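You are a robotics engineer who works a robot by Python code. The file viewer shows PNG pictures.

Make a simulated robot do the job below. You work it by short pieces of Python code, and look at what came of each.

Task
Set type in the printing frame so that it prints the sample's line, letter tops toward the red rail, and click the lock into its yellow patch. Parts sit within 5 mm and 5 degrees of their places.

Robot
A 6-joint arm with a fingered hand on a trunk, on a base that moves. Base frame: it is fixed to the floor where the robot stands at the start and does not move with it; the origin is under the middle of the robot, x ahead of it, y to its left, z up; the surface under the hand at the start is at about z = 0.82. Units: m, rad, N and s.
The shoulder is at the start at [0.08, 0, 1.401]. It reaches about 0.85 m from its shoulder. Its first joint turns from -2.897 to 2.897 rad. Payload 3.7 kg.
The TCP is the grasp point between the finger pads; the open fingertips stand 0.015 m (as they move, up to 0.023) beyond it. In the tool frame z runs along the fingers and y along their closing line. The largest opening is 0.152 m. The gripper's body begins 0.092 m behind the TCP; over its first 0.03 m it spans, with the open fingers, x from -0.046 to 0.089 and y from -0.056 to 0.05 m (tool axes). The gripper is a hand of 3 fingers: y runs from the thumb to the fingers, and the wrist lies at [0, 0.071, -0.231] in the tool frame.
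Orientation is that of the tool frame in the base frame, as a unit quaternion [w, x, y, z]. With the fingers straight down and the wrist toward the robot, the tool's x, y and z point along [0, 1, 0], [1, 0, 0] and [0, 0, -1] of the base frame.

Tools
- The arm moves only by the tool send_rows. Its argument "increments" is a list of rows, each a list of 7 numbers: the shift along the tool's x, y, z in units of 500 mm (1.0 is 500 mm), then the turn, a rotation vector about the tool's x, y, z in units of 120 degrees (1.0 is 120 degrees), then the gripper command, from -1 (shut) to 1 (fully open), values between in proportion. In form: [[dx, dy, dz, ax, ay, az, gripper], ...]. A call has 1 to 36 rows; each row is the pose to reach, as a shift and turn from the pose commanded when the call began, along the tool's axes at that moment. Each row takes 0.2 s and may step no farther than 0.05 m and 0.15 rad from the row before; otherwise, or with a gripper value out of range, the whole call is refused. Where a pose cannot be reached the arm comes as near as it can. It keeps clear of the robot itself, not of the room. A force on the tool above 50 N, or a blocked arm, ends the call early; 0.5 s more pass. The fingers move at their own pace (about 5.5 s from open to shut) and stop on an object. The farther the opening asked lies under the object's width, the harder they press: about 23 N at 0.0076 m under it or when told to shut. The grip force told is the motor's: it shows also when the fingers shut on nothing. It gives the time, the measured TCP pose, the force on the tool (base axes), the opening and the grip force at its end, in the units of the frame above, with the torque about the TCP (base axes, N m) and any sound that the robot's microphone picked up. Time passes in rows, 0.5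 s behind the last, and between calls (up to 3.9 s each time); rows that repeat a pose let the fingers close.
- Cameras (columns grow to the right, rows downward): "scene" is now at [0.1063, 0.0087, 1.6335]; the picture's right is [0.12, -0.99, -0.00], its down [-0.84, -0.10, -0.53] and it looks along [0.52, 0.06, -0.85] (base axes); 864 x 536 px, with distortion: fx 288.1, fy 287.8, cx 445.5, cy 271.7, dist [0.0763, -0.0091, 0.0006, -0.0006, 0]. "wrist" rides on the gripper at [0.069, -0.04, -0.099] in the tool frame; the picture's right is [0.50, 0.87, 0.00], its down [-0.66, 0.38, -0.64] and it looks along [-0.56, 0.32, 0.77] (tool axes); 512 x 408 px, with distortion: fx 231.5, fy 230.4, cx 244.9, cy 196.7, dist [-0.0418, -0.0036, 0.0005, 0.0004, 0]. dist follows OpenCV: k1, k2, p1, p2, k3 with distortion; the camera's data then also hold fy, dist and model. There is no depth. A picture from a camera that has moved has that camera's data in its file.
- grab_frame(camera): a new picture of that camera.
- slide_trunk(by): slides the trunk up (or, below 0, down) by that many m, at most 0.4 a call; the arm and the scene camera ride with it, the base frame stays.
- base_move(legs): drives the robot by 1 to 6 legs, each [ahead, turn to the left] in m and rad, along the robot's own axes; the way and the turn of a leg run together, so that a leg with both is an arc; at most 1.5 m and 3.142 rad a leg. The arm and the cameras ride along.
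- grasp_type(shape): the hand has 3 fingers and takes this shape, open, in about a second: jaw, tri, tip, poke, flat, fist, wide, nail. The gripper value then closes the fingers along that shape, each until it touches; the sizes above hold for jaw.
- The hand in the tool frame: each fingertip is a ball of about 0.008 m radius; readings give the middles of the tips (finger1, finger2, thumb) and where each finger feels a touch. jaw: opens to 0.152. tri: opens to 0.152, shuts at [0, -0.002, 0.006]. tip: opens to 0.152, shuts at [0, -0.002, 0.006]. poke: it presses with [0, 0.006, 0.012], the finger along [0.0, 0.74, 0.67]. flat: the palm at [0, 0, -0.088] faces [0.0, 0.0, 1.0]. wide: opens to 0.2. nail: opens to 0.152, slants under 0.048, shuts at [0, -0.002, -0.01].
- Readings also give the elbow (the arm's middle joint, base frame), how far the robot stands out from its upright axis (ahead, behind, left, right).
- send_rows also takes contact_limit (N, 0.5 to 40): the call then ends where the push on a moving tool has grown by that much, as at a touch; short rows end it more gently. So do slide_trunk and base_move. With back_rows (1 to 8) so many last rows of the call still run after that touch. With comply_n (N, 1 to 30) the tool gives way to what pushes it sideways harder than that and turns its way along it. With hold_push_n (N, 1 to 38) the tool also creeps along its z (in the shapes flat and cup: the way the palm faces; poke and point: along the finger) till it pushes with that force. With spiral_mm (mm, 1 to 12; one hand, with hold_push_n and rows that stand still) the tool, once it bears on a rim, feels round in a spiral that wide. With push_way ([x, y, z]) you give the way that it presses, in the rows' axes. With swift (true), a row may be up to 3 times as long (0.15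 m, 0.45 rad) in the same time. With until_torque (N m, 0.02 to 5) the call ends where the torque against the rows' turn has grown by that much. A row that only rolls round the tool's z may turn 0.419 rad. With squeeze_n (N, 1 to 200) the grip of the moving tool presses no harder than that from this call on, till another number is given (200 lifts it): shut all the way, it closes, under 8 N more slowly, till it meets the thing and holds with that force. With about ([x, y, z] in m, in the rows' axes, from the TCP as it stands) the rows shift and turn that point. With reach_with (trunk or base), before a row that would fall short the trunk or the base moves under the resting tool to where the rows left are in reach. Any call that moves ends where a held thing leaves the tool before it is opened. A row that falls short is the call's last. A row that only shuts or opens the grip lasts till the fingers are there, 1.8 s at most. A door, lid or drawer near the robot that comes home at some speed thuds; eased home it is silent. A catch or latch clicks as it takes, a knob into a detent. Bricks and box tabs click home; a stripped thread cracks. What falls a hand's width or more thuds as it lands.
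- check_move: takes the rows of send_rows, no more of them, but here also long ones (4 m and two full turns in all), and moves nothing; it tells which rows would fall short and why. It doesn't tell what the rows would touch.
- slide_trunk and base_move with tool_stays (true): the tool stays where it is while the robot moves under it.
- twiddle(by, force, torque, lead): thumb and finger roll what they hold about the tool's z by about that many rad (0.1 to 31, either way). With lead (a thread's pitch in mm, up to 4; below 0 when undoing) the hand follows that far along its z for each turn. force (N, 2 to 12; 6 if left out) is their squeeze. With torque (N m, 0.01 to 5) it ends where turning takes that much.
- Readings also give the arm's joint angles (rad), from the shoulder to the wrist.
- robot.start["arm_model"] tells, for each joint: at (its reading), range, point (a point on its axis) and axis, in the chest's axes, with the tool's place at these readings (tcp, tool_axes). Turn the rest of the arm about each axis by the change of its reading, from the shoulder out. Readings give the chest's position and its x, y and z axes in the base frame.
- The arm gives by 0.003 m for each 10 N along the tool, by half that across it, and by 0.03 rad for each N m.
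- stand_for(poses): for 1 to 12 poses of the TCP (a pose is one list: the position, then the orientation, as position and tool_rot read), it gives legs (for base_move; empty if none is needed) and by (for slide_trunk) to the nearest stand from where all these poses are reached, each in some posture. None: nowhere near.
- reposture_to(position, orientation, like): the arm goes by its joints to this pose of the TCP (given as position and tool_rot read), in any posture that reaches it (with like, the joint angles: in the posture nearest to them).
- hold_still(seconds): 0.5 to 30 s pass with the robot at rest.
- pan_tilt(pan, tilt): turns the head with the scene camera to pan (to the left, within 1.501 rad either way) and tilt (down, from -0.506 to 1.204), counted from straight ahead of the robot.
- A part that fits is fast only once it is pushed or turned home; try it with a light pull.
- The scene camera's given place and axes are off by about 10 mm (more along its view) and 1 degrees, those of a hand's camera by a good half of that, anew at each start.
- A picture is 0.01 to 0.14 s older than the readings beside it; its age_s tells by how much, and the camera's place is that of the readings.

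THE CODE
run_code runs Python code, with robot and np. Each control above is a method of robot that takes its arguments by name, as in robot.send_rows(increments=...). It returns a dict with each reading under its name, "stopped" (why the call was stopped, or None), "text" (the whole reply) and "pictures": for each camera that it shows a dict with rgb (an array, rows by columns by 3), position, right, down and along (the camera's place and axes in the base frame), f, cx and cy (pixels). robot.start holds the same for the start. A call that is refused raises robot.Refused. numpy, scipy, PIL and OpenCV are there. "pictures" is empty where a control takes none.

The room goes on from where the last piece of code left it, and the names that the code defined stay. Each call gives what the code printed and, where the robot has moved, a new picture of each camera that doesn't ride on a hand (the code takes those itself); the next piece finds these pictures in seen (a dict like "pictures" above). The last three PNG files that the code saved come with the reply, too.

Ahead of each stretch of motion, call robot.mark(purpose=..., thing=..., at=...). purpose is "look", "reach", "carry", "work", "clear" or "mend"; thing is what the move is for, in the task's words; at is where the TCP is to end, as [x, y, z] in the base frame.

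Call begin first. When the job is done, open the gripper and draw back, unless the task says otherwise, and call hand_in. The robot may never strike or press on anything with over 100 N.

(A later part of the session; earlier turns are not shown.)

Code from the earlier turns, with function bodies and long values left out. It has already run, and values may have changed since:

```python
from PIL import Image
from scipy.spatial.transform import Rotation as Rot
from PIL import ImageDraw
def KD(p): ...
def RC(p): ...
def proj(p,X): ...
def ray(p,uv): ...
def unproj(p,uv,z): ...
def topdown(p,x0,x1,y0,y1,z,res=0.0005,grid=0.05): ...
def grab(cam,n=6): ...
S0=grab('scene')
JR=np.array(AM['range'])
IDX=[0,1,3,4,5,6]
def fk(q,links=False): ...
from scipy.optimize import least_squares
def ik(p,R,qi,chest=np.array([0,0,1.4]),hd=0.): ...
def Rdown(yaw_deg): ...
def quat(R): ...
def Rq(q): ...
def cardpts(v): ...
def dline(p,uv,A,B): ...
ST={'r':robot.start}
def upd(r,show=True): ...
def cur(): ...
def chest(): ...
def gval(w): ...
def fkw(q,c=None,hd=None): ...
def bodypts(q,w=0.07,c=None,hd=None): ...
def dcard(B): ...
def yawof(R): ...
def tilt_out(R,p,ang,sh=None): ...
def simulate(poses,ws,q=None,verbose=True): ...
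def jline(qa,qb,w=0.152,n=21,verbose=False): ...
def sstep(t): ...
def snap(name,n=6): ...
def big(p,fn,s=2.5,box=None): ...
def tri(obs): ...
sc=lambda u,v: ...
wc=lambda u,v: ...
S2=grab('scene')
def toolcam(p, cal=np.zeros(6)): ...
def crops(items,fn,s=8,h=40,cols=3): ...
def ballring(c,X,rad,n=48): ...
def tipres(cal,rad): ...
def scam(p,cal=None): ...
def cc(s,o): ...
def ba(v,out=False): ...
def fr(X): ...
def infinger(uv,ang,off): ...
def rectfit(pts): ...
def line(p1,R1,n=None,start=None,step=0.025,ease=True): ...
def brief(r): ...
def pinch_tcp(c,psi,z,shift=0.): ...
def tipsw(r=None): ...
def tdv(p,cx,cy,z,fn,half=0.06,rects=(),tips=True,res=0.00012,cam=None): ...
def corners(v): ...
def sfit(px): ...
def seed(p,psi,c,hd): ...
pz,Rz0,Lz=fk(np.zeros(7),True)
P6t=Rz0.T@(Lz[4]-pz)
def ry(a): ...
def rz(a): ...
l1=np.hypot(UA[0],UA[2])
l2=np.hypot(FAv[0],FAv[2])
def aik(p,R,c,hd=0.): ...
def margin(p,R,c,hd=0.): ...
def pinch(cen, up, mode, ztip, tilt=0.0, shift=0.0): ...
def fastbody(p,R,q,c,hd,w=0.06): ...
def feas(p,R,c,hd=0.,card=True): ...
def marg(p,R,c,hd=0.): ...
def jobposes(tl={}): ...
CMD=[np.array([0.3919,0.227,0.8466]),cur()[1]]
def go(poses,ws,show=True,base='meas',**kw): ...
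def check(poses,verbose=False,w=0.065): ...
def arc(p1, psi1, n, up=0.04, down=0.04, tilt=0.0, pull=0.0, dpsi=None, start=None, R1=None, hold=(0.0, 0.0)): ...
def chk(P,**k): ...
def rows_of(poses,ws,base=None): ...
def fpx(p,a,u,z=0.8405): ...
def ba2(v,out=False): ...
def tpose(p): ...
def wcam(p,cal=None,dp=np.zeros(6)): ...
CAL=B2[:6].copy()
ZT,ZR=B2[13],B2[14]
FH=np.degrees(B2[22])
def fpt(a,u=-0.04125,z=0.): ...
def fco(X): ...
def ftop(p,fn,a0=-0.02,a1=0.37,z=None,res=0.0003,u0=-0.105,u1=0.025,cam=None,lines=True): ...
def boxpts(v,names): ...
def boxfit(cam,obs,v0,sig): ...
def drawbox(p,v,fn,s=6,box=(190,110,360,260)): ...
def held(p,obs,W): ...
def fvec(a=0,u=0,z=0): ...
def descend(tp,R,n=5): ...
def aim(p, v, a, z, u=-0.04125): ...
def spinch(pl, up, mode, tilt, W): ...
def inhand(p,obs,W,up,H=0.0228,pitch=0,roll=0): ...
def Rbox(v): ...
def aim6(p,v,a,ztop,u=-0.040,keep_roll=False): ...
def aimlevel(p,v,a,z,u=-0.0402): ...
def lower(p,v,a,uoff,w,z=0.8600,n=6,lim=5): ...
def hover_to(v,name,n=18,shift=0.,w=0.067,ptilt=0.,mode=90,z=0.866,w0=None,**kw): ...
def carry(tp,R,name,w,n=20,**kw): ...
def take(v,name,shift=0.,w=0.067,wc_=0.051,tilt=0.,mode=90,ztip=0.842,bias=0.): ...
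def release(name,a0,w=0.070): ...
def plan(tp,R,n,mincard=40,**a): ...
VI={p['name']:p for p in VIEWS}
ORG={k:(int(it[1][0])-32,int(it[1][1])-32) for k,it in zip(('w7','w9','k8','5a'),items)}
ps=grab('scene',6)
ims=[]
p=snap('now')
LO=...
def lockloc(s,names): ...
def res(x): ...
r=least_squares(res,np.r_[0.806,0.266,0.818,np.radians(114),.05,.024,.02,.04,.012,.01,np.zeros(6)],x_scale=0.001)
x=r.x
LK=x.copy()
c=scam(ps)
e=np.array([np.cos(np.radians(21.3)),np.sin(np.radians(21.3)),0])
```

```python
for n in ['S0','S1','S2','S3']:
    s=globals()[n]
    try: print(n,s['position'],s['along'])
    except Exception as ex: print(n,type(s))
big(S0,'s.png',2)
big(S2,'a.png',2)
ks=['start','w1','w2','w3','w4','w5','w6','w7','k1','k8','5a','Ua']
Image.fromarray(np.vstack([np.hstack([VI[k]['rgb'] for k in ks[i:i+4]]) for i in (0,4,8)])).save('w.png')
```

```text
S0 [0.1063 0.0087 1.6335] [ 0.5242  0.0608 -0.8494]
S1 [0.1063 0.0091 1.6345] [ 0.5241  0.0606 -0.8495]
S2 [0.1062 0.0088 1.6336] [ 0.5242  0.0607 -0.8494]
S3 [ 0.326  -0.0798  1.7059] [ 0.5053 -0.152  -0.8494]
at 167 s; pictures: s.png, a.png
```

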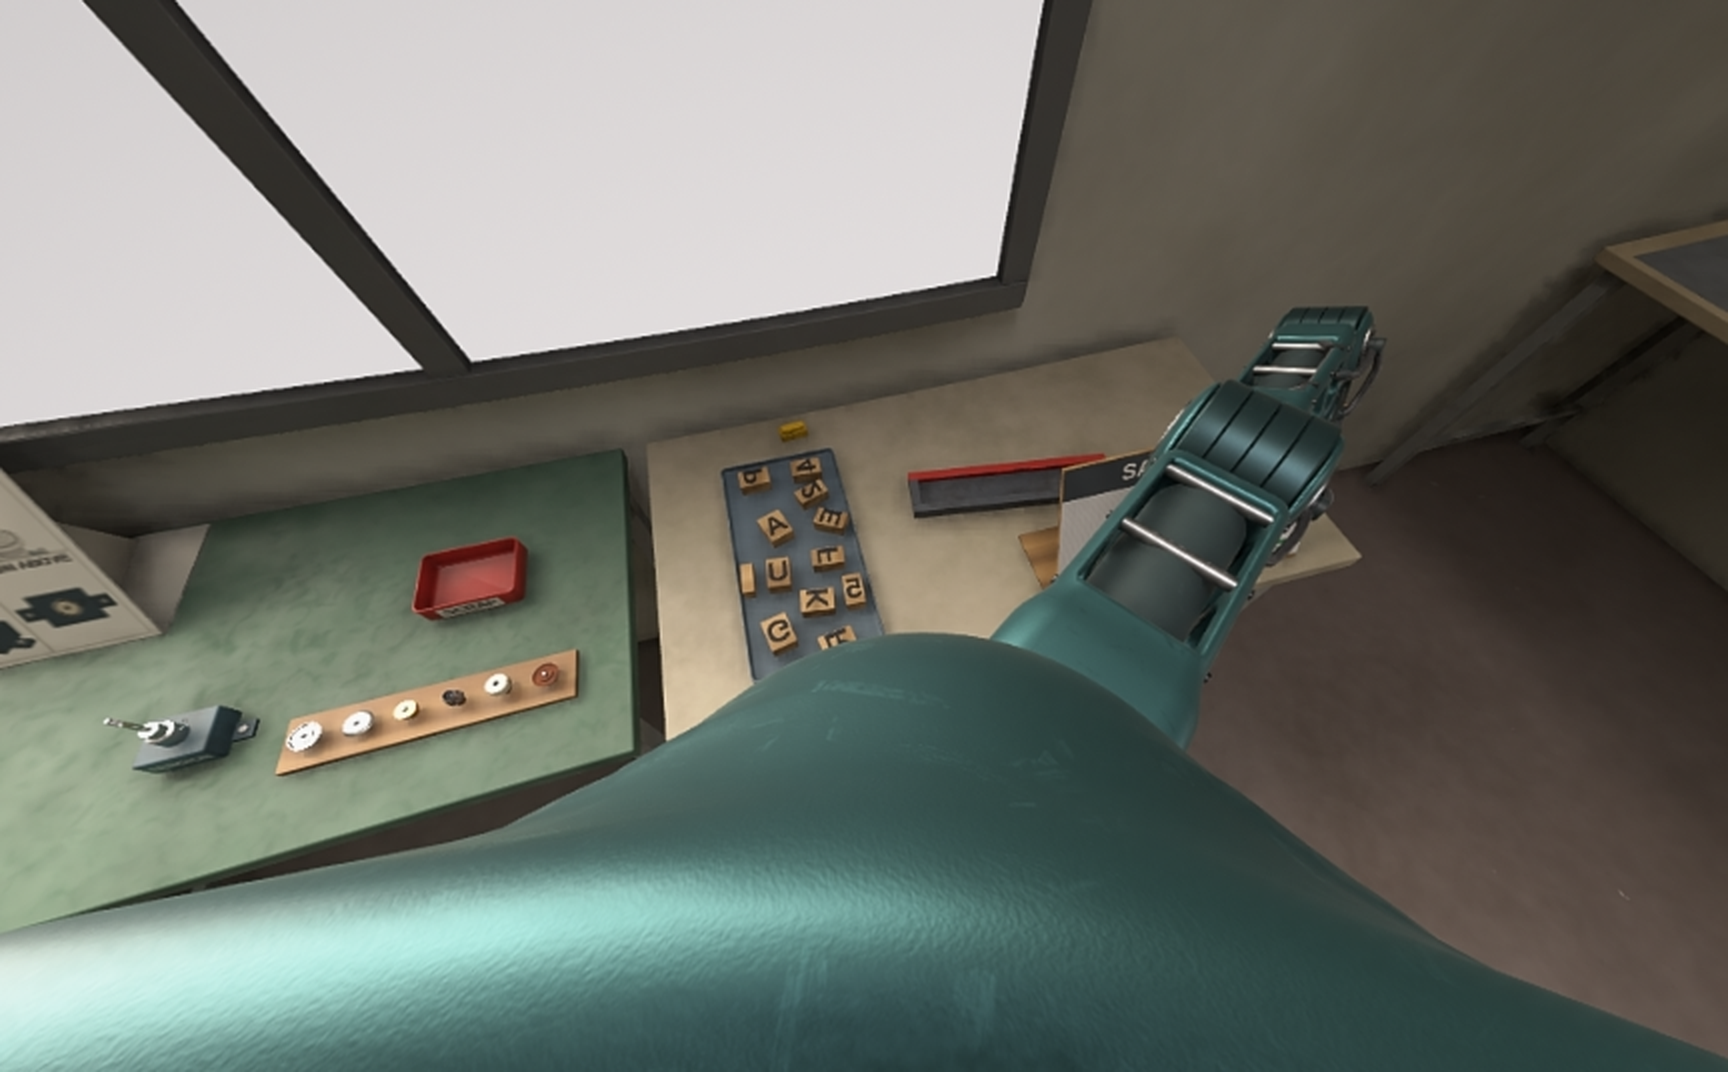

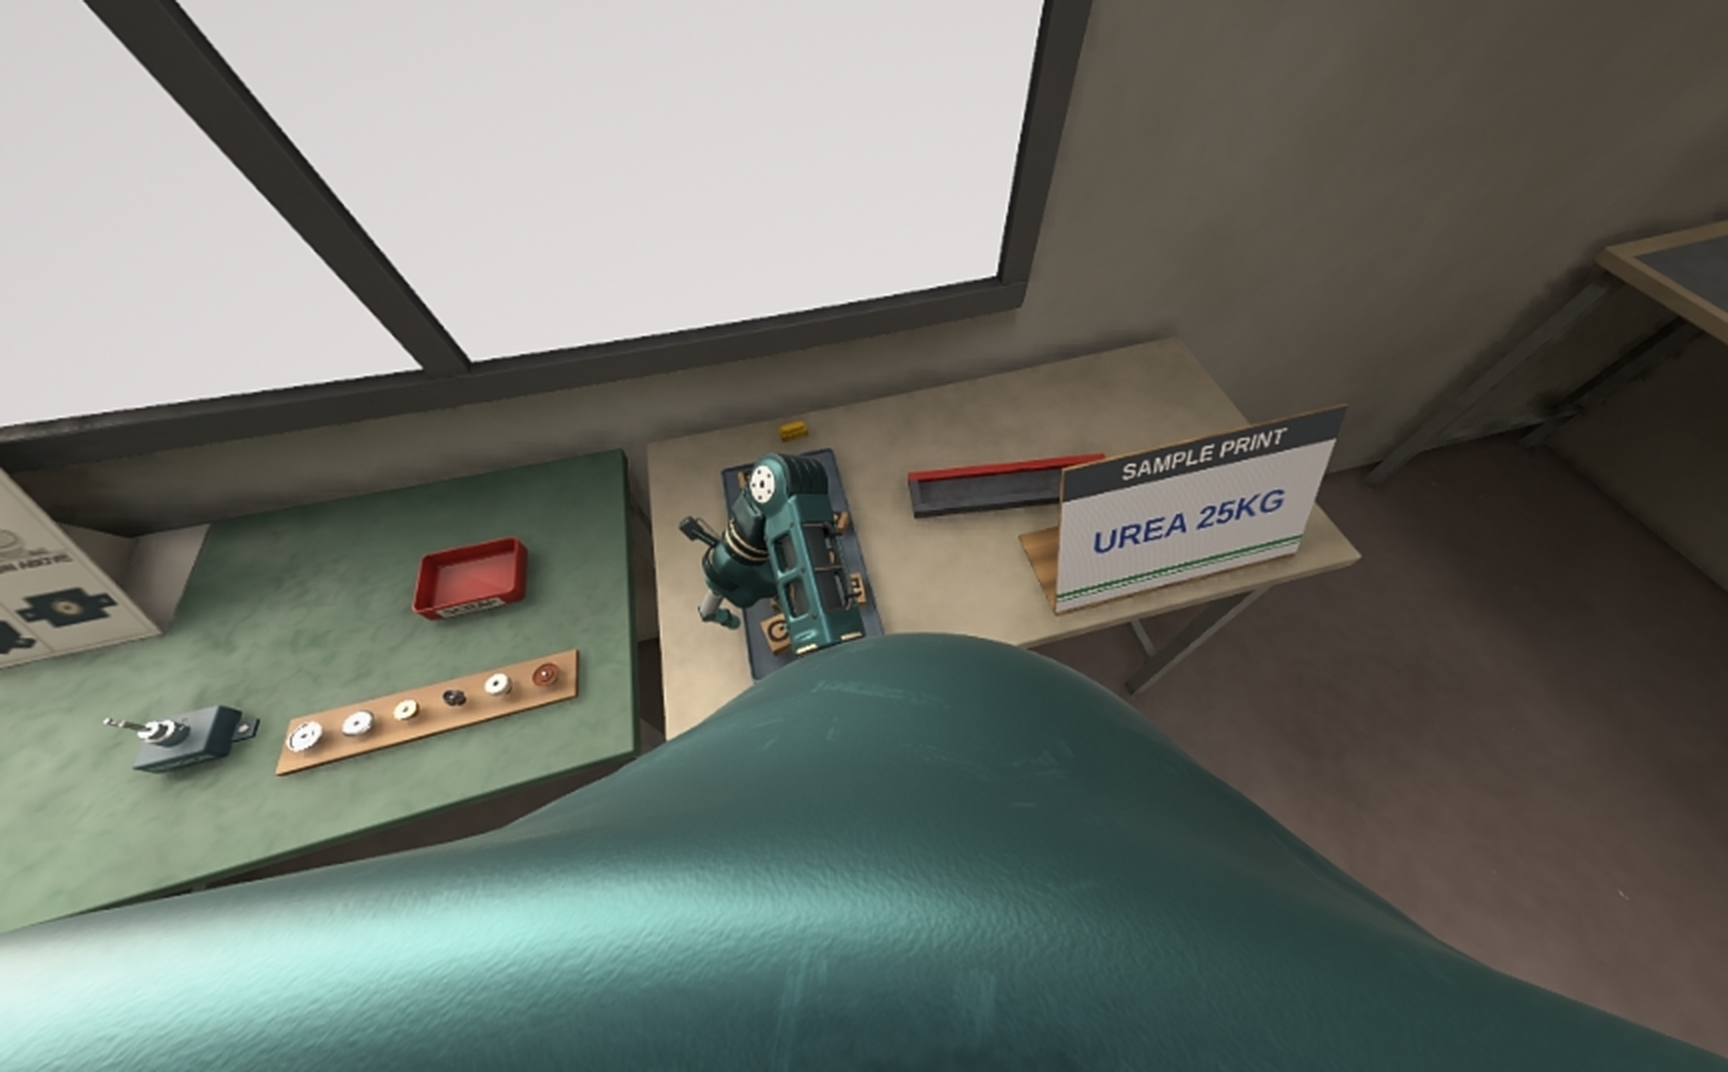

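```python
c0=scam(S2); c1=scam(ps); h=lambda u,v: np.array([u,v])/2-0.25
for nm,a,b in [('glass corner',(997,276),(761,411)),('frame low corner',(1022,306),(797,429)),('frame upper',(1027,281),(793,409)),('table corner',(1176,338),(950,398)),('table corner L',(647,444),(407,720)),('other table',(1598,250),(1239,224))]:
    X,er=tri([(c0,h(*a)),(c1,h(*b))]); print(nm,X,round(X@e,4),er)
for uv in [(640,641),(655,637),(1340,472),(1378,463),(1520,432)]:
    X=unproj(c0,h(*uv),0); print(X,X@e)
Image.open('w.png').save('w2.png')
```

```text
glass corner [ 1.0064 -0.0752  1.0261] 0.9103 [array([-0.2, -0.1]), array([0.3, 0.1])]
frame low corner [ 0.995 -0.125  0.981] 0.8816 [array([-0.4, -0.2]), array([0.5, 0.1])]
frame upper [ 0.9938 -0.1246  1.0281] 0.8806 [array([-0.3, -0.1]), array([0.3, 0. ])]
table corner [ 1.133  -0.4624  0.8259] 0.8877 [array([-0.7, -0.2]), array([0.6, 0. ])]
table corner L [0.7495 0.5233 0.8235] 0.8884 [array([0., 0.]), array([-0.1,  0. ])]
other table [ 1.5311 -1.4177  0.7854] 0.9115 [array([ 2.1, -0.4]), array([-1.3,  0.5])]
[0.6758 0.8252 0.    ] 0.9294375170774475
[0.6923 0.7859 0.    ] 0.9304402064109915
[ 1.5412 -1.3875  0.    ] 0.9319289583076793
[ 1.5929 -1.5194  0.    ] 0.9321384325568249
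[ 1.7753 -2.0121  0.    ] 0.9231038458699464
at 167 s; pictures: none, as the robot has not moved
```

```python
EW=e.copy()
def dwall(B):
    s=B[:,:3]@EW; z=B[:,2]
    dfr=np.hypot(np.maximum(0.881-s,0),np.maximum(np.maximum(0.975-z,z-1.03),0))
    dgl=np.hypot(np.maximum(0.908-s,0),np.maximum(1.0-z,0))
    return np.minimum(np.minimum(dfr,dgl),0.922-s)-B[:,3]
def lpinch(mid,up,mode,tilt,off=0.0165):
    # mid: point between the pinching tips' centres; tilt raises the free digit
    R=Rdown(up+mode); side=up+90
    e=np.array([np.cos(np.radians(side)),np.sin(np.radians(side)),0])
    Rt=Rot.from_rotvec(np.cross([0,0,1.],e)*np.radians(tilt)).as_matrix()
    return np.array(mid)+Rt@(-e*off+[0,0,0.0066]),Rt@R
c,hd=chest(); print(JR, l1+l2, ST['r']['joint angles'])
for mode in (90,210,330):
    for tilt in (20,25,30,35,40):
        tp,R=lpinch(LK[:3]+[0,0,0.0235],117.6,mode,tilt); q,sl=aik(tp,R,c,hd); B=fastbody(tp,R,q,c,hd,0.06)
        tp2,R2=lpinch(fpt(0.3172,-0.0402,ZR+0.014),FH,mode,tilt); q2,sl2=aik(tp2,R2,c,hd)
        dw=dwall(B)
        print(mode,tilt,'pick q',q[IDX].round(2),'sl %.0f wall %.0f (%d)'%(sl*1e3,dw.min()*1e3,dw.argmin()),'| place q',q2[IDX].round(2),'sl %.0f card %.0f'%(sl2*1e3,1e3*dcard(fastbody(tp2,R2,q2,c,hd))))
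print(ST['r']['text'])
```

```text
[[-2.8623  2.8623]
 [-1.1519  2.1642]
 [ 0.      0.    ]
 [ 0.0349  2.5656]
 [-2.8623  2.8623]
 [-2.0071  0.9599]
 [-3.002   3.002 ]] 0.6072527964325396 [-0.154, 0.522, 0.0, 0.777, -0.7, -1.018, -1.826]
90 20 pick q [-1.03  0.75  0.24 -2.02 -0.14 -1.04] sl -37 wall -14 (32) | place q [-0.25  0.52  0.65 -1.17 -1.06 -1.38] sl 13 card 29
90 25 pick q [-1.04  0.71  0.24 -2.49 -0.23 -0.58] sl -32 wall -5 (32) | place q [-0.29  0.53  0.57 -1.29 -1.1  -1.25] sl 9 card 32
90 30 pick q [-1.04  0.68  0.24 -2.68 -0.33 -0.39] sl -30 wall 5 (32) | place q [-0.33  0.58  0.41 -1.42 -1.14 -1.08] sl 2 card 39
90 35 pick q [-1.05  0.65  0.24 -2.78 -0.45 -0.29] sl -31 wall 16 (32) | place q [-0.36  0.64  0.24 -1.53 -1.2  -0.92] sl -6 card 47
90 40 pick q [-1.06  0.62  0.24 -2.83 -0.57 -0.24] sl -34 wall 24 (37) | place q [-0.39  0.62  0.24 -1.59 -1.28 -0.87] sl -16 card 49
210 20 pick q [-0.9   0.88  0.24  0.63 -1.22  0.7 ] sl -90 wall -0 (32) | place q [ 0.02  0.42  0.98  0.46 -0.99  1.68] sl 41 card 16
210 25 pick q [-0.9   0.85  0.24  0.66 -1.14  0.63] sl -75 wall 10 (32) | place q [-0.02  0.38  1.04  0.37 -0.93  1.72] sl 47 card 12
210 30 pick q [-0.9   0.83  0.24  0.7  -1.05  0.55] sl -61 wall 18 (33) | place q [-0.06  0.34  1.08  0.28 -0.87  1.77] sl 52 card 6
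210 35 pick q [-0.91  0.8   0.24  0.74 -0.96  0.46] sl -50 wall 21 (33) | place q [-0.1   0.31  1.09  0.18 -0.8   1.82] sl 54 card 0
210 40 pick q [-0.91  0.77  0.24  0.8  -0.88  0.36] sl -41 wall 24 (33) | place q [-0.14  0.29  1.09  0.06 -0.73  1.89] sl 54 card -6
330 20 pick q [-1.11  0.89  0.24 -0.58 -1.36 -0.52] sl -102 wall 9 (36) | place q [-0.12  0.85  0.24 -0.24 -1.63  0.17] sl -40 card 89
330 25 pick q [-1.12  0.87  0.24 -0.61 -1.28 -0.45] sl -87 wall 16 (35) | place q [-0.15  0.84  0.24 -0.29 -1.59  0.25] sl -34 card 91
330 30 pick q [-1.13  0.84  0.24 -0.65 -1.2  -0.37] sl -74 wall 18 (35) | place q [-0.19  0.82  0.24 -0.34 -1.56  0.34] sl -30 card 95
330 35 pick q [-1.14  0.82  0.24 -0.7  -1.12 -0.27] sl -63 wall 21 (35) | place q [-0.22  0.8   0.24 -0.39 -1.54  0.42] sl -28 card 93
330 40 pick q [-1.15  0.79  0.24 -0.76 -1.05 -0.17] sl -54 wall 24 (35) | place q [-0.26  0.79  0.24 -0.44 -1.52  0.51] sl -28 card 89
t: 167.3
position: [0.7473, -0.256, 0.8586]
tool_rot: [-0.003, -0.146, 0.989, 0.002]
ft_force: [0.2, -0.1, -0.8]
mean force: [0.68, -1.29, -0.35]
torque: [-0.03, 0.0, -0.02]
gripper_width: 0.0726
finger_force: 0.1
shape: jaw
fingertips: [[0.038, 0.0221, 0.0064], [-0.0381, 0.0223, 0.0057], [-0.0007, -0.0452, 0.0056]]
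joint angles: [-0.154, 0.522, 0.0, 0.777, -0.7, -1.018, -1.826]
elbow: [0.491, -0.1266, 1.1937]
joints allow a turn about the tool's z of: [0.349, -0.698]
trunk travel left (down, up): [-0.833, 0.007]
robot x, y, heading: [0.2255, -0.0451, -0.407]
stands out: [0.622, 0.268, 0.304, 0.304]
chest position: [0.2245, -0.0461, 1.4717]
chest axes: [[0.9182, -0.3962, -0.0001], [0.3962, 0.9182, 0.0], [0.0001, 0.0, 1.0]]
head pan, tilt: [0.115, 1.014]
at 167 s; pictures: none, as the robot has not moved
```

```python
print(P6t,Lz)
for mode,tilts in ((90,(30,35,40)),(210,(28,)),(330,(22,28))):
  for tilt in tilts:
    for cz in (1.478,1.44,1.40,1.36,1.32,1.28,1.24,1.2):
        c2=np.r_[c[:2],cz]
        tp,R=lpinch(LK[:3]+[0,0,0.0235],117.6,mode,tilt); q,sl=aik(tp,R,c2,hd); B=fastbody(tp,R,q,c2,hd,0.06)
        tp2,R2=lpinch(fpt(0.3172,-0.0402,ZR+0.014),FH,mode,tilt); q2,sl2=aik(tp2,R2,c2,hd)
        dw=dwall(B)
        print(mode,tilt,cz,'pick q',q[IDX].round(2),'sl %.0f wall %.0f (%d)'%(sl*1e3,dw.min()*1e3,dw.argmin()),'| place q',q2[IDX].round(2),'sl %.0f card %.0f'%(sl2*1e3,1e3*dcard(fastbody(tp2,R2,q2,c2,hd))))
```

```text
[-0.0001  0.0708 -0.2306] [[ 0.0799  0.0002  0.0983]
 [ 0.0799  0.0002  0.0001]
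 [ 0.1149  0.0002 -0.3413]
 [ 0.0799  0.0002 -0.425 ]
 [ 0.0798  0.0002 -0.603 ]
 [ 0.0798  0.0001 -0.673 ]]
90 30 1.478 pick q [-1.04  0.67  0.24 -2.69 -0.34 -0.38] sl -35 wall 5 (32) | place q [-0.33  0.65  0.24 -1.47 -1.12 -0.96] sl -2 card 47
90 30 1.44 pick q [-1.04  0.72  0.24 -2.63 -0.3  -0.44] sl -8 wall 5 (32) | place q [-0.33  0.45  0.81 -1.31 -1.19 -1.36] sl 25 card 19
90 30 1.4 pick q [-1.04  0.55  0.73 -1.16 -0.16 -1.93] sl 18 wall 5 (32) | place q [-0.33  0.39  1.08 -1.24 -1.25 -1.57] sl 52 card 12
90 30 1.36 pick q [-1.04  0.49  1.   -0.5  -0.31 -2.61] sl 43 wall 5 (32) | place q [-0.33  0.36  1.27 -1.19 -1.31 -1.73] sl 77 card 15
90 30 1.32 pick q [-1.04  0.47  1.19 -0.33 -0.46 -2.79] sl 66 wall 5 (32) | place q [-0.33  0.36  1.42 -1.16 -1.37 -1.88] sl 101 card 20
90 30 1.28 pick q [-1.04  0.47  1.33 -0.26 -0.61 -2.87] sl 88 wall 5 (32) | place q [-0.33  0.38  1.54 -1.14 -1.43 -2.01] sl 123 card 24
90 30 1.24 pick q [-1.04  0.5   1.45 -0.22 -0.74 -2.93] sl 106 wall 5 (32) | place q [-0.33  0.42  1.64 -1.12 -1.48 -2.13] sl 142 card 31
90 30 1.2 pick q [-1.04  0.53  1.54 -0.19 -0.87 -2.96] sl 123 wall 5 (32) | place q [-0.33  0.46  1.73 -1.11 -1.54 -2.25] sl 158 card 38
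90 35 1.478 pick q [-1.05  0.64  0.24 -2.78 -0.45 -0.29] sl -36 wall 16 (32) | place q [-0.36  0.63  0.24 -1.54 -1.2  -0.91] sl -11 card 47
90 35 1.44 pick q [-1.05  0.68  0.24 -2.75 -0.42 -0.32] sl -8 wall 16 (32) | place q [-0.36  0.47  0.72 -1.42 -1.23 -1.24] sl 17 card 26
90 35 1.4 pick q [-1.05  0.51  0.75 -1.88 -0.16 -1.21] sl 19 wall 16 (32) | place q [-0.36  0.39  1.02 -1.35 -1.27 -1.47] sl 45 card 22
90 35 1.36 pick q [-1.05  0.44  1.02 -0.78 -0.22 -2.33] sl 45 wall 16 (32) | place q [-0.36  0.35  1.22 -1.3  -1.31 -1.65] sl 71 card 26
90 35 1.32 pick q [-1.05  0.42  1.21 -0.45 -0.36 -2.67] sl 70 wall 16 (32) | place q [-0.36  0.35  1.39 -1.26 -1.36 -1.8 ] sl 96 card 31
90 35 1.28 pick q [-1.05  0.42  1.36 -0.33 -0.5  -2.81] sl 92 wall 16 (32) | place q [-0.36  0.36  1.52 -1.24 -1.41 -1.94] sl 118 card 35
90 35 1.24 pick q [-1.05  0.44  1.48 -0.26 -0.64 -2.89] sl 113 wall 16 (32) | place q [-0.36  0.39  1.63 -1.22 -1.45 -2.07] sl 138 card 41
90 35 1.2 pick q [-1.05  0.48  1.58 -0.23 -0.77 -2.94] sl 130 wall 16 (32) | place q [-0.36  0.43  1.72 -1.21 -1.5  -2.2 ] sl 156 card 47
90 40 1.478 pick q [-1.06  0.61  0.24 -2.83 -0.57 -0.23] sl -39 wall 24 (37) | place q [-0.39  0.61  0.24 -1.59 -1.28 -0.86] sl -21 card 49
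90 40 1.44 pick q [-1.06  0.65  0.24 -2.81 -0.53 -0.26] sl -11 wall 24 (37) | place q [-0.39  0.51  0.55 -1.53 -1.28 -1.09] sl 8 card 35
90 40 1.4 pick q [-1.06  0.48  0.73 -2.41 -0.25 -0.69] sl 18 wall 24 (37) | place q [-0.39  0.4   0.94 -1.45 -1.3  -1.37] sl 36 card 32
90 40 1.36 pick q [-1.06  0.41  1.02 -1.38 -0.17 -1.74] sl 45 wall 24 (37) | place q [-0.39  0.35  1.16 -1.4  -1.33 -1.56] sl 63 card 37
90 40 1.32 pick q [-1.06  0.38  1.22 -0.68 -0.26 -2.45] sl 71 wall 24 (37) | place q [-0.39  0.34  1.34 -1.37 -1.36 -1.72] sl 89 card 40
90 40 1.28 pick q [-1.06  0.38  1.38 -0.44 -0.39 -2.7 ] sl 94 wall 24 (37) | place q [-0.39  0.34  1.48 -1.34 -1.39 -1.87] sl 112 card 45
90 40 1.24 pick q [-1.06  0.39  1.5  -0.33 -0.53 -2.82] sl 116 wall 24 (37) | place q [-0.39  0.37  1.6  -1.32 -1.43 -2.01] sl 133 card 50
90 40 1.2 pick q [-1.06  0.42  1.61 -0.27 -0.66 -2.9 ] sl 135 wall 24 (37) | place q [-0.39  0.4   1.7  -1.3  -1.46 -2.14] sl 152 card 51
210 28 1.478 pick q [-0.9   0.83  0.24  0.68 -1.08  0.58] sl -70 wall 16 (32) | place q [-0.04  0.36  1.03  0.33 -0.87  1.74] sl 46 card 11
210 28 1.44 pick q [-0.9   0.88  0.24  0.67 -1.11  0.61] sl -48 wall 16 (32) | place q [-0.04  0.33  1.23  0.29 -1.03  1.8 ] sl 72 card -3
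210 28 1.4 pick q [-0.9   0.93  0.24  0.65 -1.16  0.64] sl -27 wall 16 (32) | place q [-0.04  0.32  1.39  0.27 -1.18  1.85] sl 97 card -19
210 28 1.36 pick q [-0.9   0.99  0.24  0.64 -1.2   0.68] sl -7 wall 16 (32) | place q [-0.04  0.33  1.53  0.26 -1.32  1.89] sl 120 card -33
210 28 1.32 pick q [-0.9   0.88  0.61  0.6  -1.42  0.84] sl 10 wall 16 (32) | place q [-0.04  0.36  1.64  0.25 -1.45  1.92] sl 141 card -45
210 28 1.28 pick q [-0.9   0.85  0.82  0.59 -1.57  0.95] sl 26 wall 16 (32) | place q [-0.04  0.4   1.74  0.25 -1.59  1.95] sl 160 card -43
210 28 1.24 pick q [-0.9   0.86  0.96  0.59 -1.69  1.03] sl 38 wall 16 (32) | place q [-0.04  0.45  1.81  0.25 -1.71  1.99] sl 175 card -43
210 28 1.2 pick q [-0.9   0.89  1.05  0.61 -1.79  1.1 ] sl 49 wall 16 (32) | place q [-0.04  0.52  1.87  0.26 -1.83  2.02] sl 188 card -32
330 22 1.478 pick q [-1.12  0.87  0.24 -0.59 -1.32 -0.49] sl -99 wall 12 (36) | place q [-0.13  0.84  0.24 -0.26 -1.61  0.21] sl -41 card 90
330 22 1.44 pick q [-1.12  0.92  0.24 -0.59 -1.36 -0.51] sl -79 wall 12 (36) | place q [-0.13  0.89  0.24 -0.26 -1.65  0.19] sl -19 card 90
330 22 1.4 pick q [-1.12  0.97  0.24 -0.58 -1.4  -0.54] sl -58 wall 12 (36) | place q [-0.13  0.87  0.39 -0.26 -1.79  0.16] sl 2 card 66
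330 22 1.36 pick q [-1.12  1.02  0.24 -0.58 -1.44 -0.57] sl -40 wall 12 (36) | place q [-0.13  0.77  0.77 -0.29 -2.06  0.08] sl 21 card 23
330 22 1.32 pick q [-1.12  1.08  0.24 -0.57 -1.49 -0.6 ] sl -24 wall 12 (36) | place q [-0.13  0.75  0.95 -0.33 -2.22  0.02] sl 38 card 1
330 22 1.28 pick q [-1.12  1.14  0.24 -0.57 -1.54 -0.64] sl -10 wall 12 (36) | place q [-0.13  0.76  1.08 -0.37 -2.35 -0.05] sl 53 card -26
330 22 1.24 pick q [-1.12  1.14  0.39 -0.57 -1.67 -0.72] sl 2 wall 12 (36) | place q [-0.13  0.79  1.18 -0.42 -2.46 -0.12] sl 65 card -38
330 22 1.2 pick q [-1.12  1.1   0.62 -0.59 -1.83 -0.83] sl 11 wall 12 (36) | place q [-0.13  0.84  1.24 -0.49 -2.56 -0.2 ] sl 74 card -41
330 28 1.478 pick q [-1.13  0.85  0.24 -0.64 -1.22 -0.39] sl -83 wall 17 (35) | place q [-0.17  0.82  0.24 -0.32 -1.57  0.3 ] sl -35 card 93
330 28 1.44 pick q [-1.13  0.89  0.24 -0.63 -1.26 -0.42] sl -61 wall 17 (35) | place q [-0.17  0.87  0.24 -0.32 -1.61  0.29] sl -13 card 90
330 28 1.4 pick q [-1.13  0.94  0.24 -0.62 -1.3  -0.45] sl -40 wall 17 (35) | place q [-0.17  0.77  0.58 -0.33 -1.85  0.21] sl 9 card 47
330 28 1.36 pick q [-1.13  1.    0.24 -0.61 -1.35 -0.49] sl -21 wall 17 (35) | place q [-0.17  0.71  0.86 -0.36 -2.06  0.13] sl 29 card 14
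330 28 1.32 pick q [-1.13  1.06  0.24 -0.6  -1.4  -0.52] sl -4 wall 17 (35) | place q [-0.17  0.7   1.03 -0.4  -2.21  0.06] sl 46 card -0
330 28 1.28 pick q [-1.13  0.95  0.62 -0.59 -1.63 -0.68] sl 11 wall 17 (35) | place q [-0.17  0.72  1.15 -0.45 -2.33 -0.01] sl 61 card -16
330 28 1.24 pick q [-1.13  0.94  0.8  -0.61 -1.76 -0.77] sl 23 wall 17 (35) | place q [-0.17  0.75  1.24 -0.51 -2.44 -0.1 ] sl 74 card -25
330 28 1.2 pick q [-1.13  0.96  0.91 -0.62 -1.87 -0.85] sl 33 wall 17 (35) | place q [-0.17  0.8   1.31 -0.58 -2.54 -0.19] sl 84 card -26
at 167 s; pictures: none, as the robot has not moved
```

```python
ks=[k for k in VI if proj(wcam(VI[k]),np.array([0.0,0,0.85]))[0]>-100]
for k in VI:
    cp=np.array(VI[k]['r']['chest position']); uv=proj(wcam(VI[k]),np.r_[cp[:2],0.9])
    if -50<uv[0]<560 and -50<uv[1]<450: print(k,uv.round(),cp)
ks=['start','w1','w2','w3','w4','w5','w6','k1','2a']
Image.fromarray(np.vstack([np.hstack([VI[k]['rgb'] for k in ks[i:i+3]]) for i in (0,3,6)])).save('w.png')
tc=toolcam(p,CAL)
for nm,uv,ang in [('thumb dip',(318,352),270),('f1 dip',(884,326),30),('thumb pip',(58,422),270),('f1 pip',(1066,434),30)]:
    er=np.array([np.cos(np.radians(ang)),np.sin(np.radians(ang)),0]); n=np.cross([0,0,1],er); n*=np.sign(n@tc['position'])
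    d=ray(tc,wc(*uv))[0]; off=0.0095 if 'dip' in nm else 0.011; t=(off-n@tc['position'])/(n@d); X=tc['position']+t*d; print(nm,round(X@er,4),round(X[2],4),'dist',round(t,3))
```

```text
w2 [ 87. 358.] [-0.0004  0.0006  1.4001]
w3 [ 85. 390.] [-0.0005  0.0007  1.4001]
w4 [ 83. 407.] [-0.0004  0.0007  1.4001]
w5 [ 92. 383.] [-0.0003  0.0007  1.4001]
w6 [112. 337.] [ 0.227  -0.0468  1.4741]
thumb dip 0.0507 -0.0169 dist 0.097
f1 dip 0.0573 -0.0128 dist 0.098
thumb pip 0.0644 -0.0487 dist 0.078
f1 pip 0.0633 -0.048 dist 0.071
at 167 s; pictures: w.png
```

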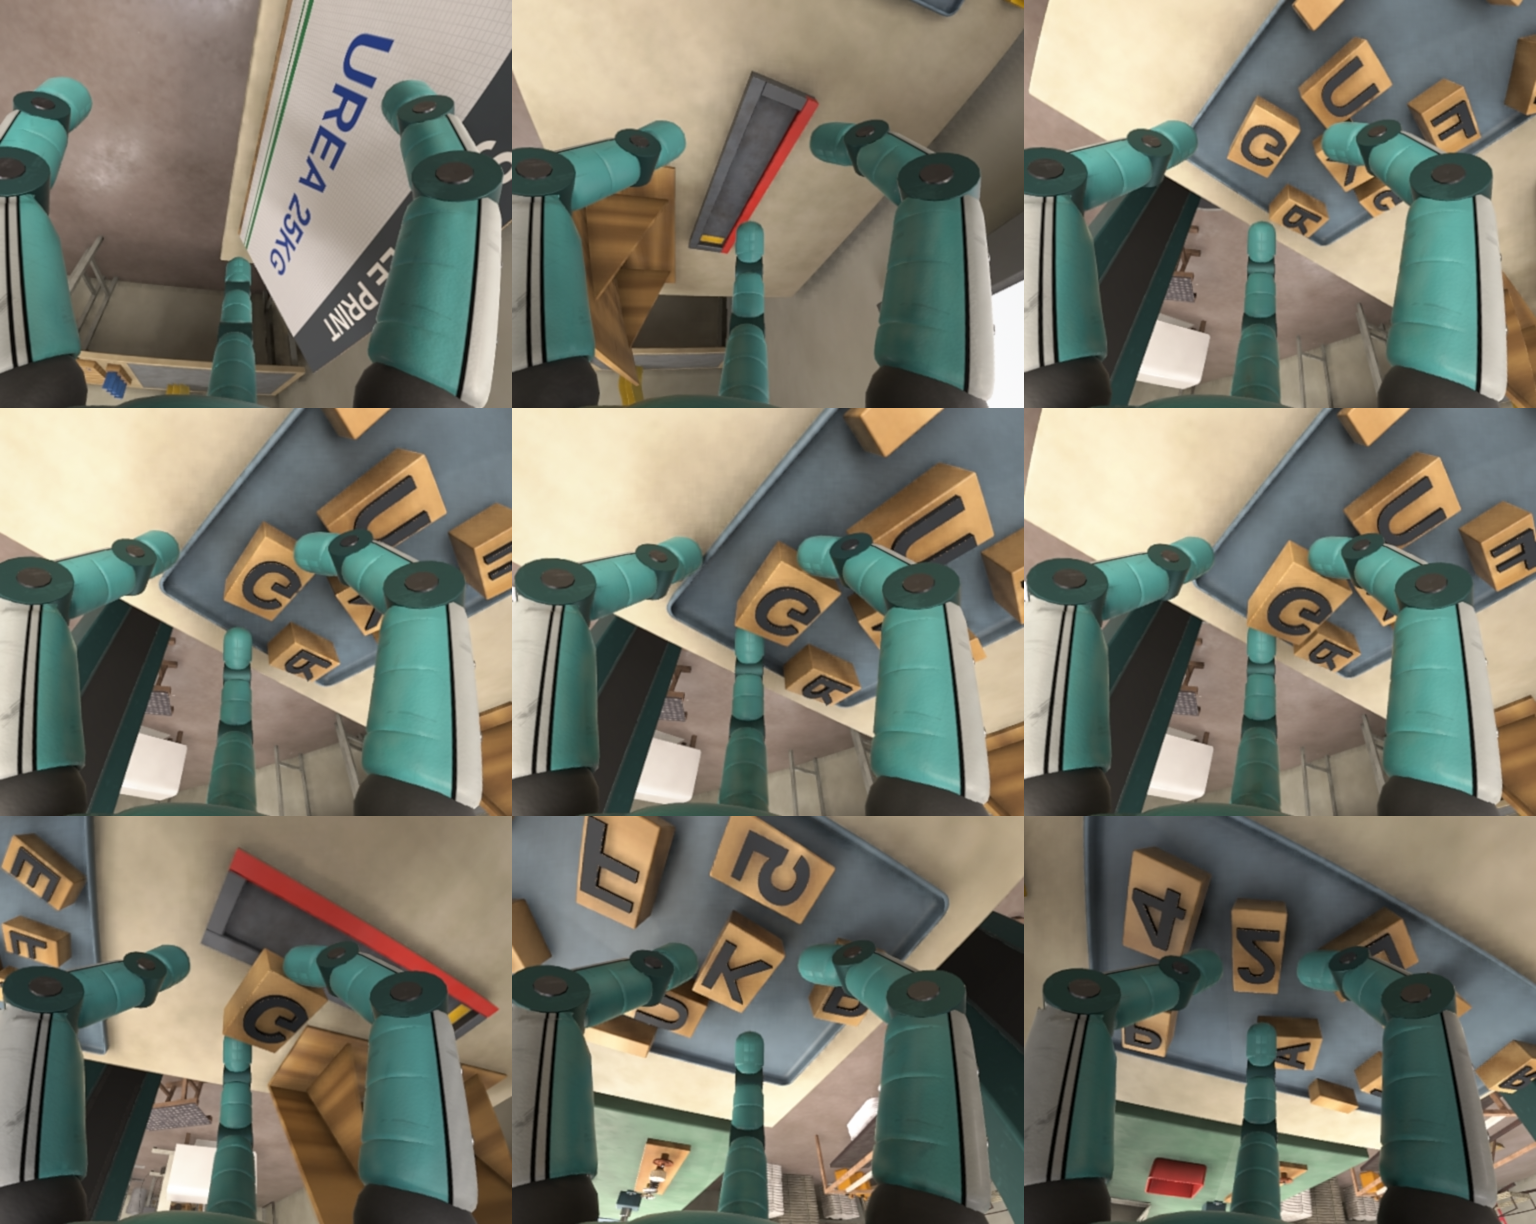

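```python
def body2(p,R,q,c,hd,w=0.06):
    B=fastbody(p,R,q,c,hd,w); el=B[7,:3]; j5=B[8,:3]; r=w/2+0.008
    ex=[np.r_[el+(j5-el)*t,0.058] for t in (0.33,0.66)]+[np.r_[p+R@[(r+0.012)*np.cos(a),(r+0.012)*np.sin(a),-0.013],0.013] for a in np.radians([30,150,270])]
    ex+=[np.r_[p+R@[0.04*np.cos(a),0.04*np.sin(a),-0.1],0.018] for a in np.radians([30,150,270])]
    return np.vstack([B,ex])
def chk2(P,cz=None,verbose=True,w=0.06):
    c,hd=chest(); 
    if cz: c=np.r_[c[:2],cz]
    for p_,R_ in P:
        q,sl=aik(p_,R_,c,hd); B=body2(p_,R_,q,c,hd,w); dw=dwall(B)
        print(p_.round(3),q[IDX].round(2),'sl %.0f wall %.0f(%d) card %.0f armlow %.3f'%(sl*1e3,dw.min()*1e3,dw.argmin(),1e3*dcard(B),(B[:24,2]-B[:24,3]).min()))
POFF=0.0157
def midof(p,R): return p+R@[0,POFF,0.0066]
def lp(mid,up,tilt): return lpinch(mid,up,90,tilt,POFF)
def bez(C,t):
    C=[np.array(x,float) for x in C]
    while len(C)>1: C=[a+(b-a)*t for a,b in zip(C[:-1],C[1:])]
    return C[0]
def lpath(C,n,ease=0.4):
    out=[]
    for i in range(1,n+1):
        t=i/n; t=(1-ease)*t+ease*sstep(t); v=bez(C,t); out.append(lp(v[:3],v[3],v[4]))
    return out
TI=36.
m0=midof(*CMD); u0=yawof(CMD[1])-90; print(m0,u0,lp(m0,u0,0)[0]-CMD[0])
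Mv=np.array([0.715,0.07,0.915,55,14])
Pa=lpath([np.r_[m0,u0,0],np.r_[m0+[0,0,0.05],u0,0],np.r_[m0+[0,0,0.07],u0,0],np.r_[0.725,-0.08,0.925,33,5],Mv],16)
chk2(Pa)
print('trunk')
for cz in (1.44,1.40,1.36,1.32,1.28): chk2(Pa[-1:],cz)
nl=np.array([np.cos(np.radians(27.6)),np.sin(np.radians(27.6)),0])
G0=LK[:3]+[0,0,0.025]; Hv=np.r_[G0-nl*0.018+[0,0,0.026],117.0,TI]
Pb=lpath([Mv,np.r_[0.715,0.16,0.915,85,24],np.r_[Hv[:3]-nl*0.035+[0,0,0.03],117,TI],Hv],14)
print('on'); chk2(Pb+[lp(G0,117.6,TI)],1.28)
```

```text
[ 0.7413 -0.2424  0.8522] 16.680992245202702 [-0.      0.      0.0001]
[ 0.746 -0.257  0.867] [-0.15  0.5   0.85 -0.68 -1.05 -1.86] sl 28 wall 221(36) card 36 armlow 0.999
[ 0.746 -0.257  0.876] [-0.15  0.48  0.91 -0.67 -1.09 -1.89] sl 34 wall 219(36) card 38 armlow 1.008
[ 0.746 -0.255  0.885] [-0.16  0.47  0.97 -0.65 -1.13 -1.92] sl 40 wall 217(36) card 41 armlow 1.017
[ 0.745 -0.252  0.894] [-0.16  0.45  1.03 -0.64 -1.16 -1.95] sl 47 wall 214(36) card 39 armlow 1.026
[ 0.745 -0.245  0.902] [-0.18  0.44  1.1  -0.64 -1.2  -1.98] sl 54 wall 211(36) card 37 armlow 1.034
[ 0.744 -0.234  0.909] [-0.2   0.41  1.16 -0.64 -1.23 -2.  ] sl 63 wall 208(36) card 38 armlow 1.041
[ 0.743 -0.218  0.915] [-0.24  0.39  1.23 -0.64 -1.26 -2.01] sl 72 wall 204(36) card 41 armlow 1.047
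[ 0.742 -0.197  0.92 ] [-0.3   0.36  1.29 -0.65 -1.29 -2.02] sl 81 wall 198(36) card 47 armlow 1.051
[ 0.74  -0.17   0.924] [-0.36  0.32  1.35 -0.67 -1.31 -2.01] sl 90 wall 192(36) card 56 armlow 1.054
[ 0.738 -0.138  0.926] [-0.45  0.29  1.39 -0.69 -1.33 -2.  ] sl 97 wall 185(36) card 67 armlow 1.056
[ 0.736 -0.103  0.928] [-0.54  0.27  1.42 -0.72 -1.34 -1.99] sl 102 wall 177(36) card 80 armlow 1.056
[ 0.734 -0.066  0.928] [-0.64  0.26  1.44 -0.76 -1.35 -1.96] sl 105 wall 170(36) card 94 armlow 1.056
[ 0.731 -0.03   0.928] [-0.74  0.25  1.43 -0.79 -1.34 -1.93] sl 104 wall 163(36) card 109 armlow 1.054
[0.729 0.005 0.927] [-0.84  0.25  1.42 -0.83 -1.33 -1.9 ] sl 101 wall 157(36) card 130 armlow 1.051
[0.728 0.036 0.926] [-0.92  0.26  1.39 -0.86 -1.32 -1.88] sl 96 wall 152(36) card 152 armlow 1.049
[0.726 0.062 0.925] [-0.98  0.27  1.35 -0.89 -1.3  -1.85] sl 91 wall 143(38) card 173 armlow 1.046
trunk
[0.726 0.062 0.925] [-0.98  0.27  1.48 -0.87 -1.37 -1.95] sl 111 wall 143(38) card 173 armlow 1.046
[0.726 0.062 0.925] [-0.98  0.28  1.61 -0.85 -1.47 -2.06] sl 135 wall 143(38) card 168 armlow 1.022
[0.726 0.062 0.925] [-0.98  0.31  1.72 -0.85 -1.56 -2.16] sl 156 wall 143(38) card 165 armlow 0.986
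[0.726 0.062 0.925] [-0.98  0.36  1.81 -0.85 -1.65 -2.27] sl 175 wall 143(38) card 161 armlow 0.953
[0.726 0.062 0.925] [-0.98  0.42  1.89 -0.86 -1.74 -2.37] sl 191 wall 143(38) card 159 armlow 0.922
on
[0.727 0.076 0.925] [-1.01  0.41  1.89 -0.85 -1.69 -2.39] sl 193 wall 136(38) card 164 armlow 0.921
[0.728 0.093 0.925] [-1.05  0.39  1.9  -0.84 -1.63 -2.41] sl 194 wall 127(38) card 169 armlow 0.918
[0.731 0.112 0.925] [-1.08  0.38  1.9  -0.82 -1.55 -2.44] sl 194 wall 116(43) card 173 armlow 0.916
[0.734 0.133 0.924] [-1.11  0.36  1.9  -0.78 -1.46 -2.48] sl 194 wall 103(43) card 177 armlow 0.913
[0.739 0.154 0.922] [-1.12  0.34  1.89 -0.74 -1.35 -2.51] sl 192 wall 90(43) card 178 armlow 0.910
[0.745 0.174 0.92 ] [-1.13  0.33  1.87 -0.68 -1.24 -2.55] sl 189 wall 77(43) card 179 armlow 0.908
[0.751 0.193 0.917] [-1.13  0.32  1.85 -0.62 -1.12 -2.6 ] sl 183 wall 65(43) card 178 armlow 0.907
[0.759 0.211 0.913] [-1.12  0.31  1.81 -0.55 -1.01 -2.65] sl 176 wall 54(43) card 176 armlow 0.906
[0.766 0.226 0.908] [-1.11  0.31  1.77 -0.48 -0.9  -2.7 ] sl 167 wall 45(43) card 175 armlow 0.906
[0.774 0.238 0.903] [-1.09  0.32  1.72 -0.42 -0.81 -2.76] sl 157 wall 38(43) card 173 armlow 0.907
[0.781 0.248 0.898] [-1.08  0.33  1.67 -0.37 -0.74 -2.8 ] sl 147 wall 30(38) card 172 armlow 0.909
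[0.788 0.255 0.893] [-1.07  0.34  1.62 -0.33 -0.68 -2.83] sl 137 wall 23(38) card 171 armlow 0.911
[0.794 0.26  0.888] [-1.07  0.36  1.58 -0.32 -0.64 -2.84] sl 129 wall 18(38) card 170 armlow 0.913
[0.798 0.263 0.884] [-1.06  0.37  1.54 -0.32 -0.61 -2.84] sl 123 wall 16(38) card 170 armlow 0.914
[0.814 0.271 0.858] [-1.05  0.41  1.37 -0.34 -0.49 -2.8 ] sl 94 wall 19(32) card 170 armlow 0.915
at 167 s; pictures: none, as the robot has not moved
```

```python
robot.mark(purpose='reach',thing='lock',at=[float(x) for x in lp(G0,117.6,TI)[0]])
r=go(Pa,[0.073]*6+[0.060]*10,base='cmd')
pM=snap('La'); VI['La']=pM
if not r['stopped']:
    r=upd(robot.slide_trunk(by=float(1.28-chest()[0][2]),tool_stays=True)); CMD[:]=cur()
p=snap('Lb'); VI['Lb']=p; big(p,'w.png',2.5)
```

```text
t: 171.1
position: [0.7259, 0.0637, 0.9242]
tool_rot: [0.056, -0.459, 0.88, -0.112]
ft_force: [0.2, -0.7, 0.4]
torque: [0.0, 0.02, 0.01]
gripper_width: 0.0596
finger_force: 0.0
fingertips: [[0.0332, 0.0194, 0.0062], [-0.0331, 0.0197, 0.0063], [0.0001, -0.0378, 0.0057]]
joint angles: [-0.991, 0.276, 0.0, 1.34, -0.904, -1.297, -1.836]
chest position: [0.2244, -0.0462, 1.4717]
off target mm [-0.3  1.5 -1. ] deg [-0.42 -0.17  0.06] off cmd [-0.3  1.5 -1. ]
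t: 174.3
position: [0.7266, 0.0634, 0.9264]
tool_rot: [0.056, -0.458, 0.88, -0.112]
ft_force: [-0.1, 1.0, 0.2]
torque: [0.02, 0.04, -0.01]
gripper_width: 0.0596
finger_force: 0.1
shape: jaw
fingertips: [[0.0332, 0.0194, 0.0062], [-0.0331, 0.0197, 0.0063], [0.0001, -0.0378, 0.0057]]
joint angles: [-0.99, 0.415, 0.0, 1.878, -0.873, -1.735, -2.358]
elbow: [0.4399, 0.0154, 0.9849]
trunk travel left (down, up): [-0.642, 0.198]
robot x, y, heading: [0.2254, -0.0451, -0.407]
stands out: [0.482, 0.268, 0.382, 0.304]
chest position: [0.2249, -0.0462, 1.2843]
chest axes: [[0.9181, -0.3963, -0.0001], [0.3963, 0.9181, -0.0002], [0.0002, 0.0001, 1.0]]
head pan, tilt: [0.115, 1.016]
at 174 s; pictures: scene, w.png
```

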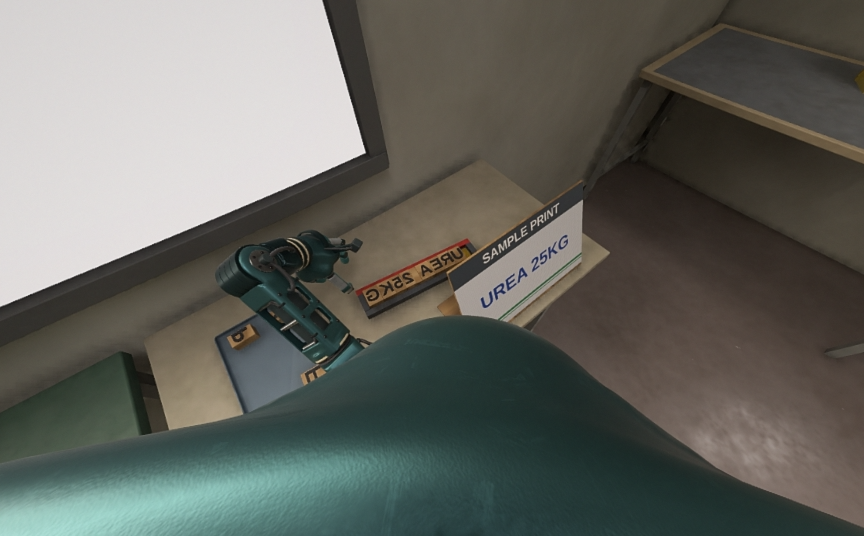

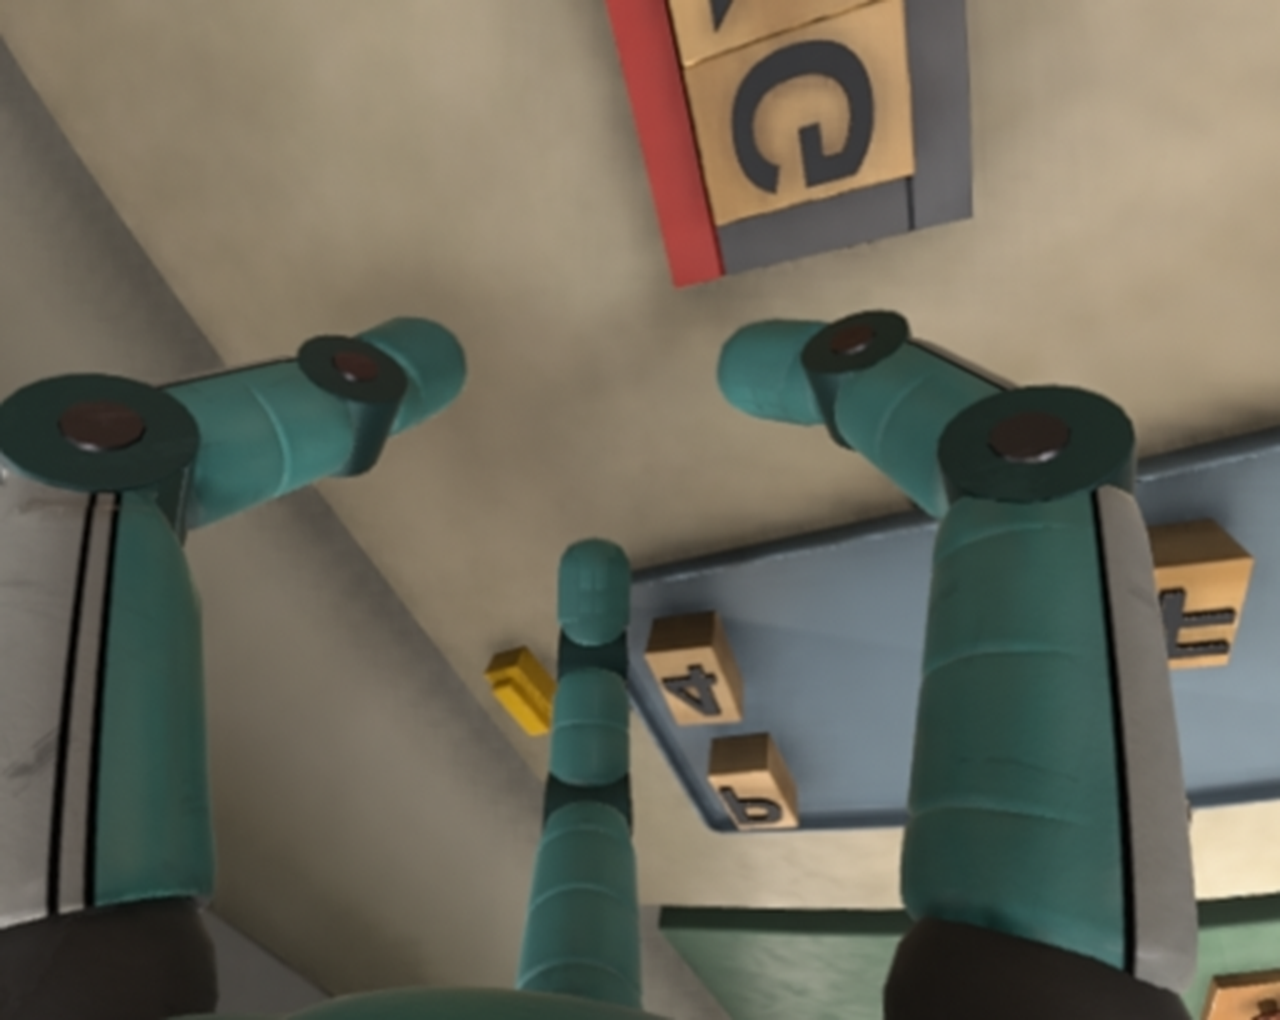

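```python
LS=np.array([0.0485,0.024,0.015,0.040,0.013,0.008])
def lockpts(v,names,s=None): return lockloc(LS if s is None else s,names)@(rz(v[3])@Rot.from_rotvec([v[4],v[5],0]).as_matrix()).T+v[:3]
def lockdraw(p,v,fn,half=70,s=8,S=None,draw=True):
    cam=wcam(p); uv=proj(cam,v[:3]+[0,0,0.012]); o=(int(uv[0])-half,int(uv[1])-half)
    im=Image.fromarray(p['rgb']).crop((o[0],o[1],o[0]+2*half,o[1]+2*half)).resize((2*half*s,2*half*s),Image.BICUBIC); d=ImageDraw.Draw(im)
    if draw:
      for l in 'btfr':
        P=(proj(cam,lockpts(v,[l+k for k in ('--','-+','++','+-','--')],S))-o+0.5)*s; d.line([tuple(x) for x in P],fill=(0,0,255) if l in 'tr' else (255,0,0))
    im.save(fn); return o
LV=np.r_[LK[:4],0,0]
print(lockdraw(p,LV,'a.png',32,14))
S4=grab('scene',6); c2=scam(S4)
for nm,a,b,d in [('glass corner',(997,276),(761,411),(366,153)),('frame low corner',(1022,306),(797,429),(389,166.5))]:
    X,er=tri([(c0,h(*a)),(c1,h(*b)),(c2,np.array(d))]); print(nm,X,round(X@EW,4),er)
big(S4,'s.png',5,(190,130,490,380))
```

```text
(178, 245)
glass corner [ 1.0085 -0.0753  1.0239] 0.9122 [array([-0.3,  0.1]), array([0.3, 0.1]), array([-0.1, -0.4])]
frame low corner [ 0.9964 -0.1254  0.9795] 0.8828 [array([-0.4, -0.1]), array([0.6, 0.1]), array([-0.2, -0.1])]
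at 174 s; pictures: a.png, s.png
```

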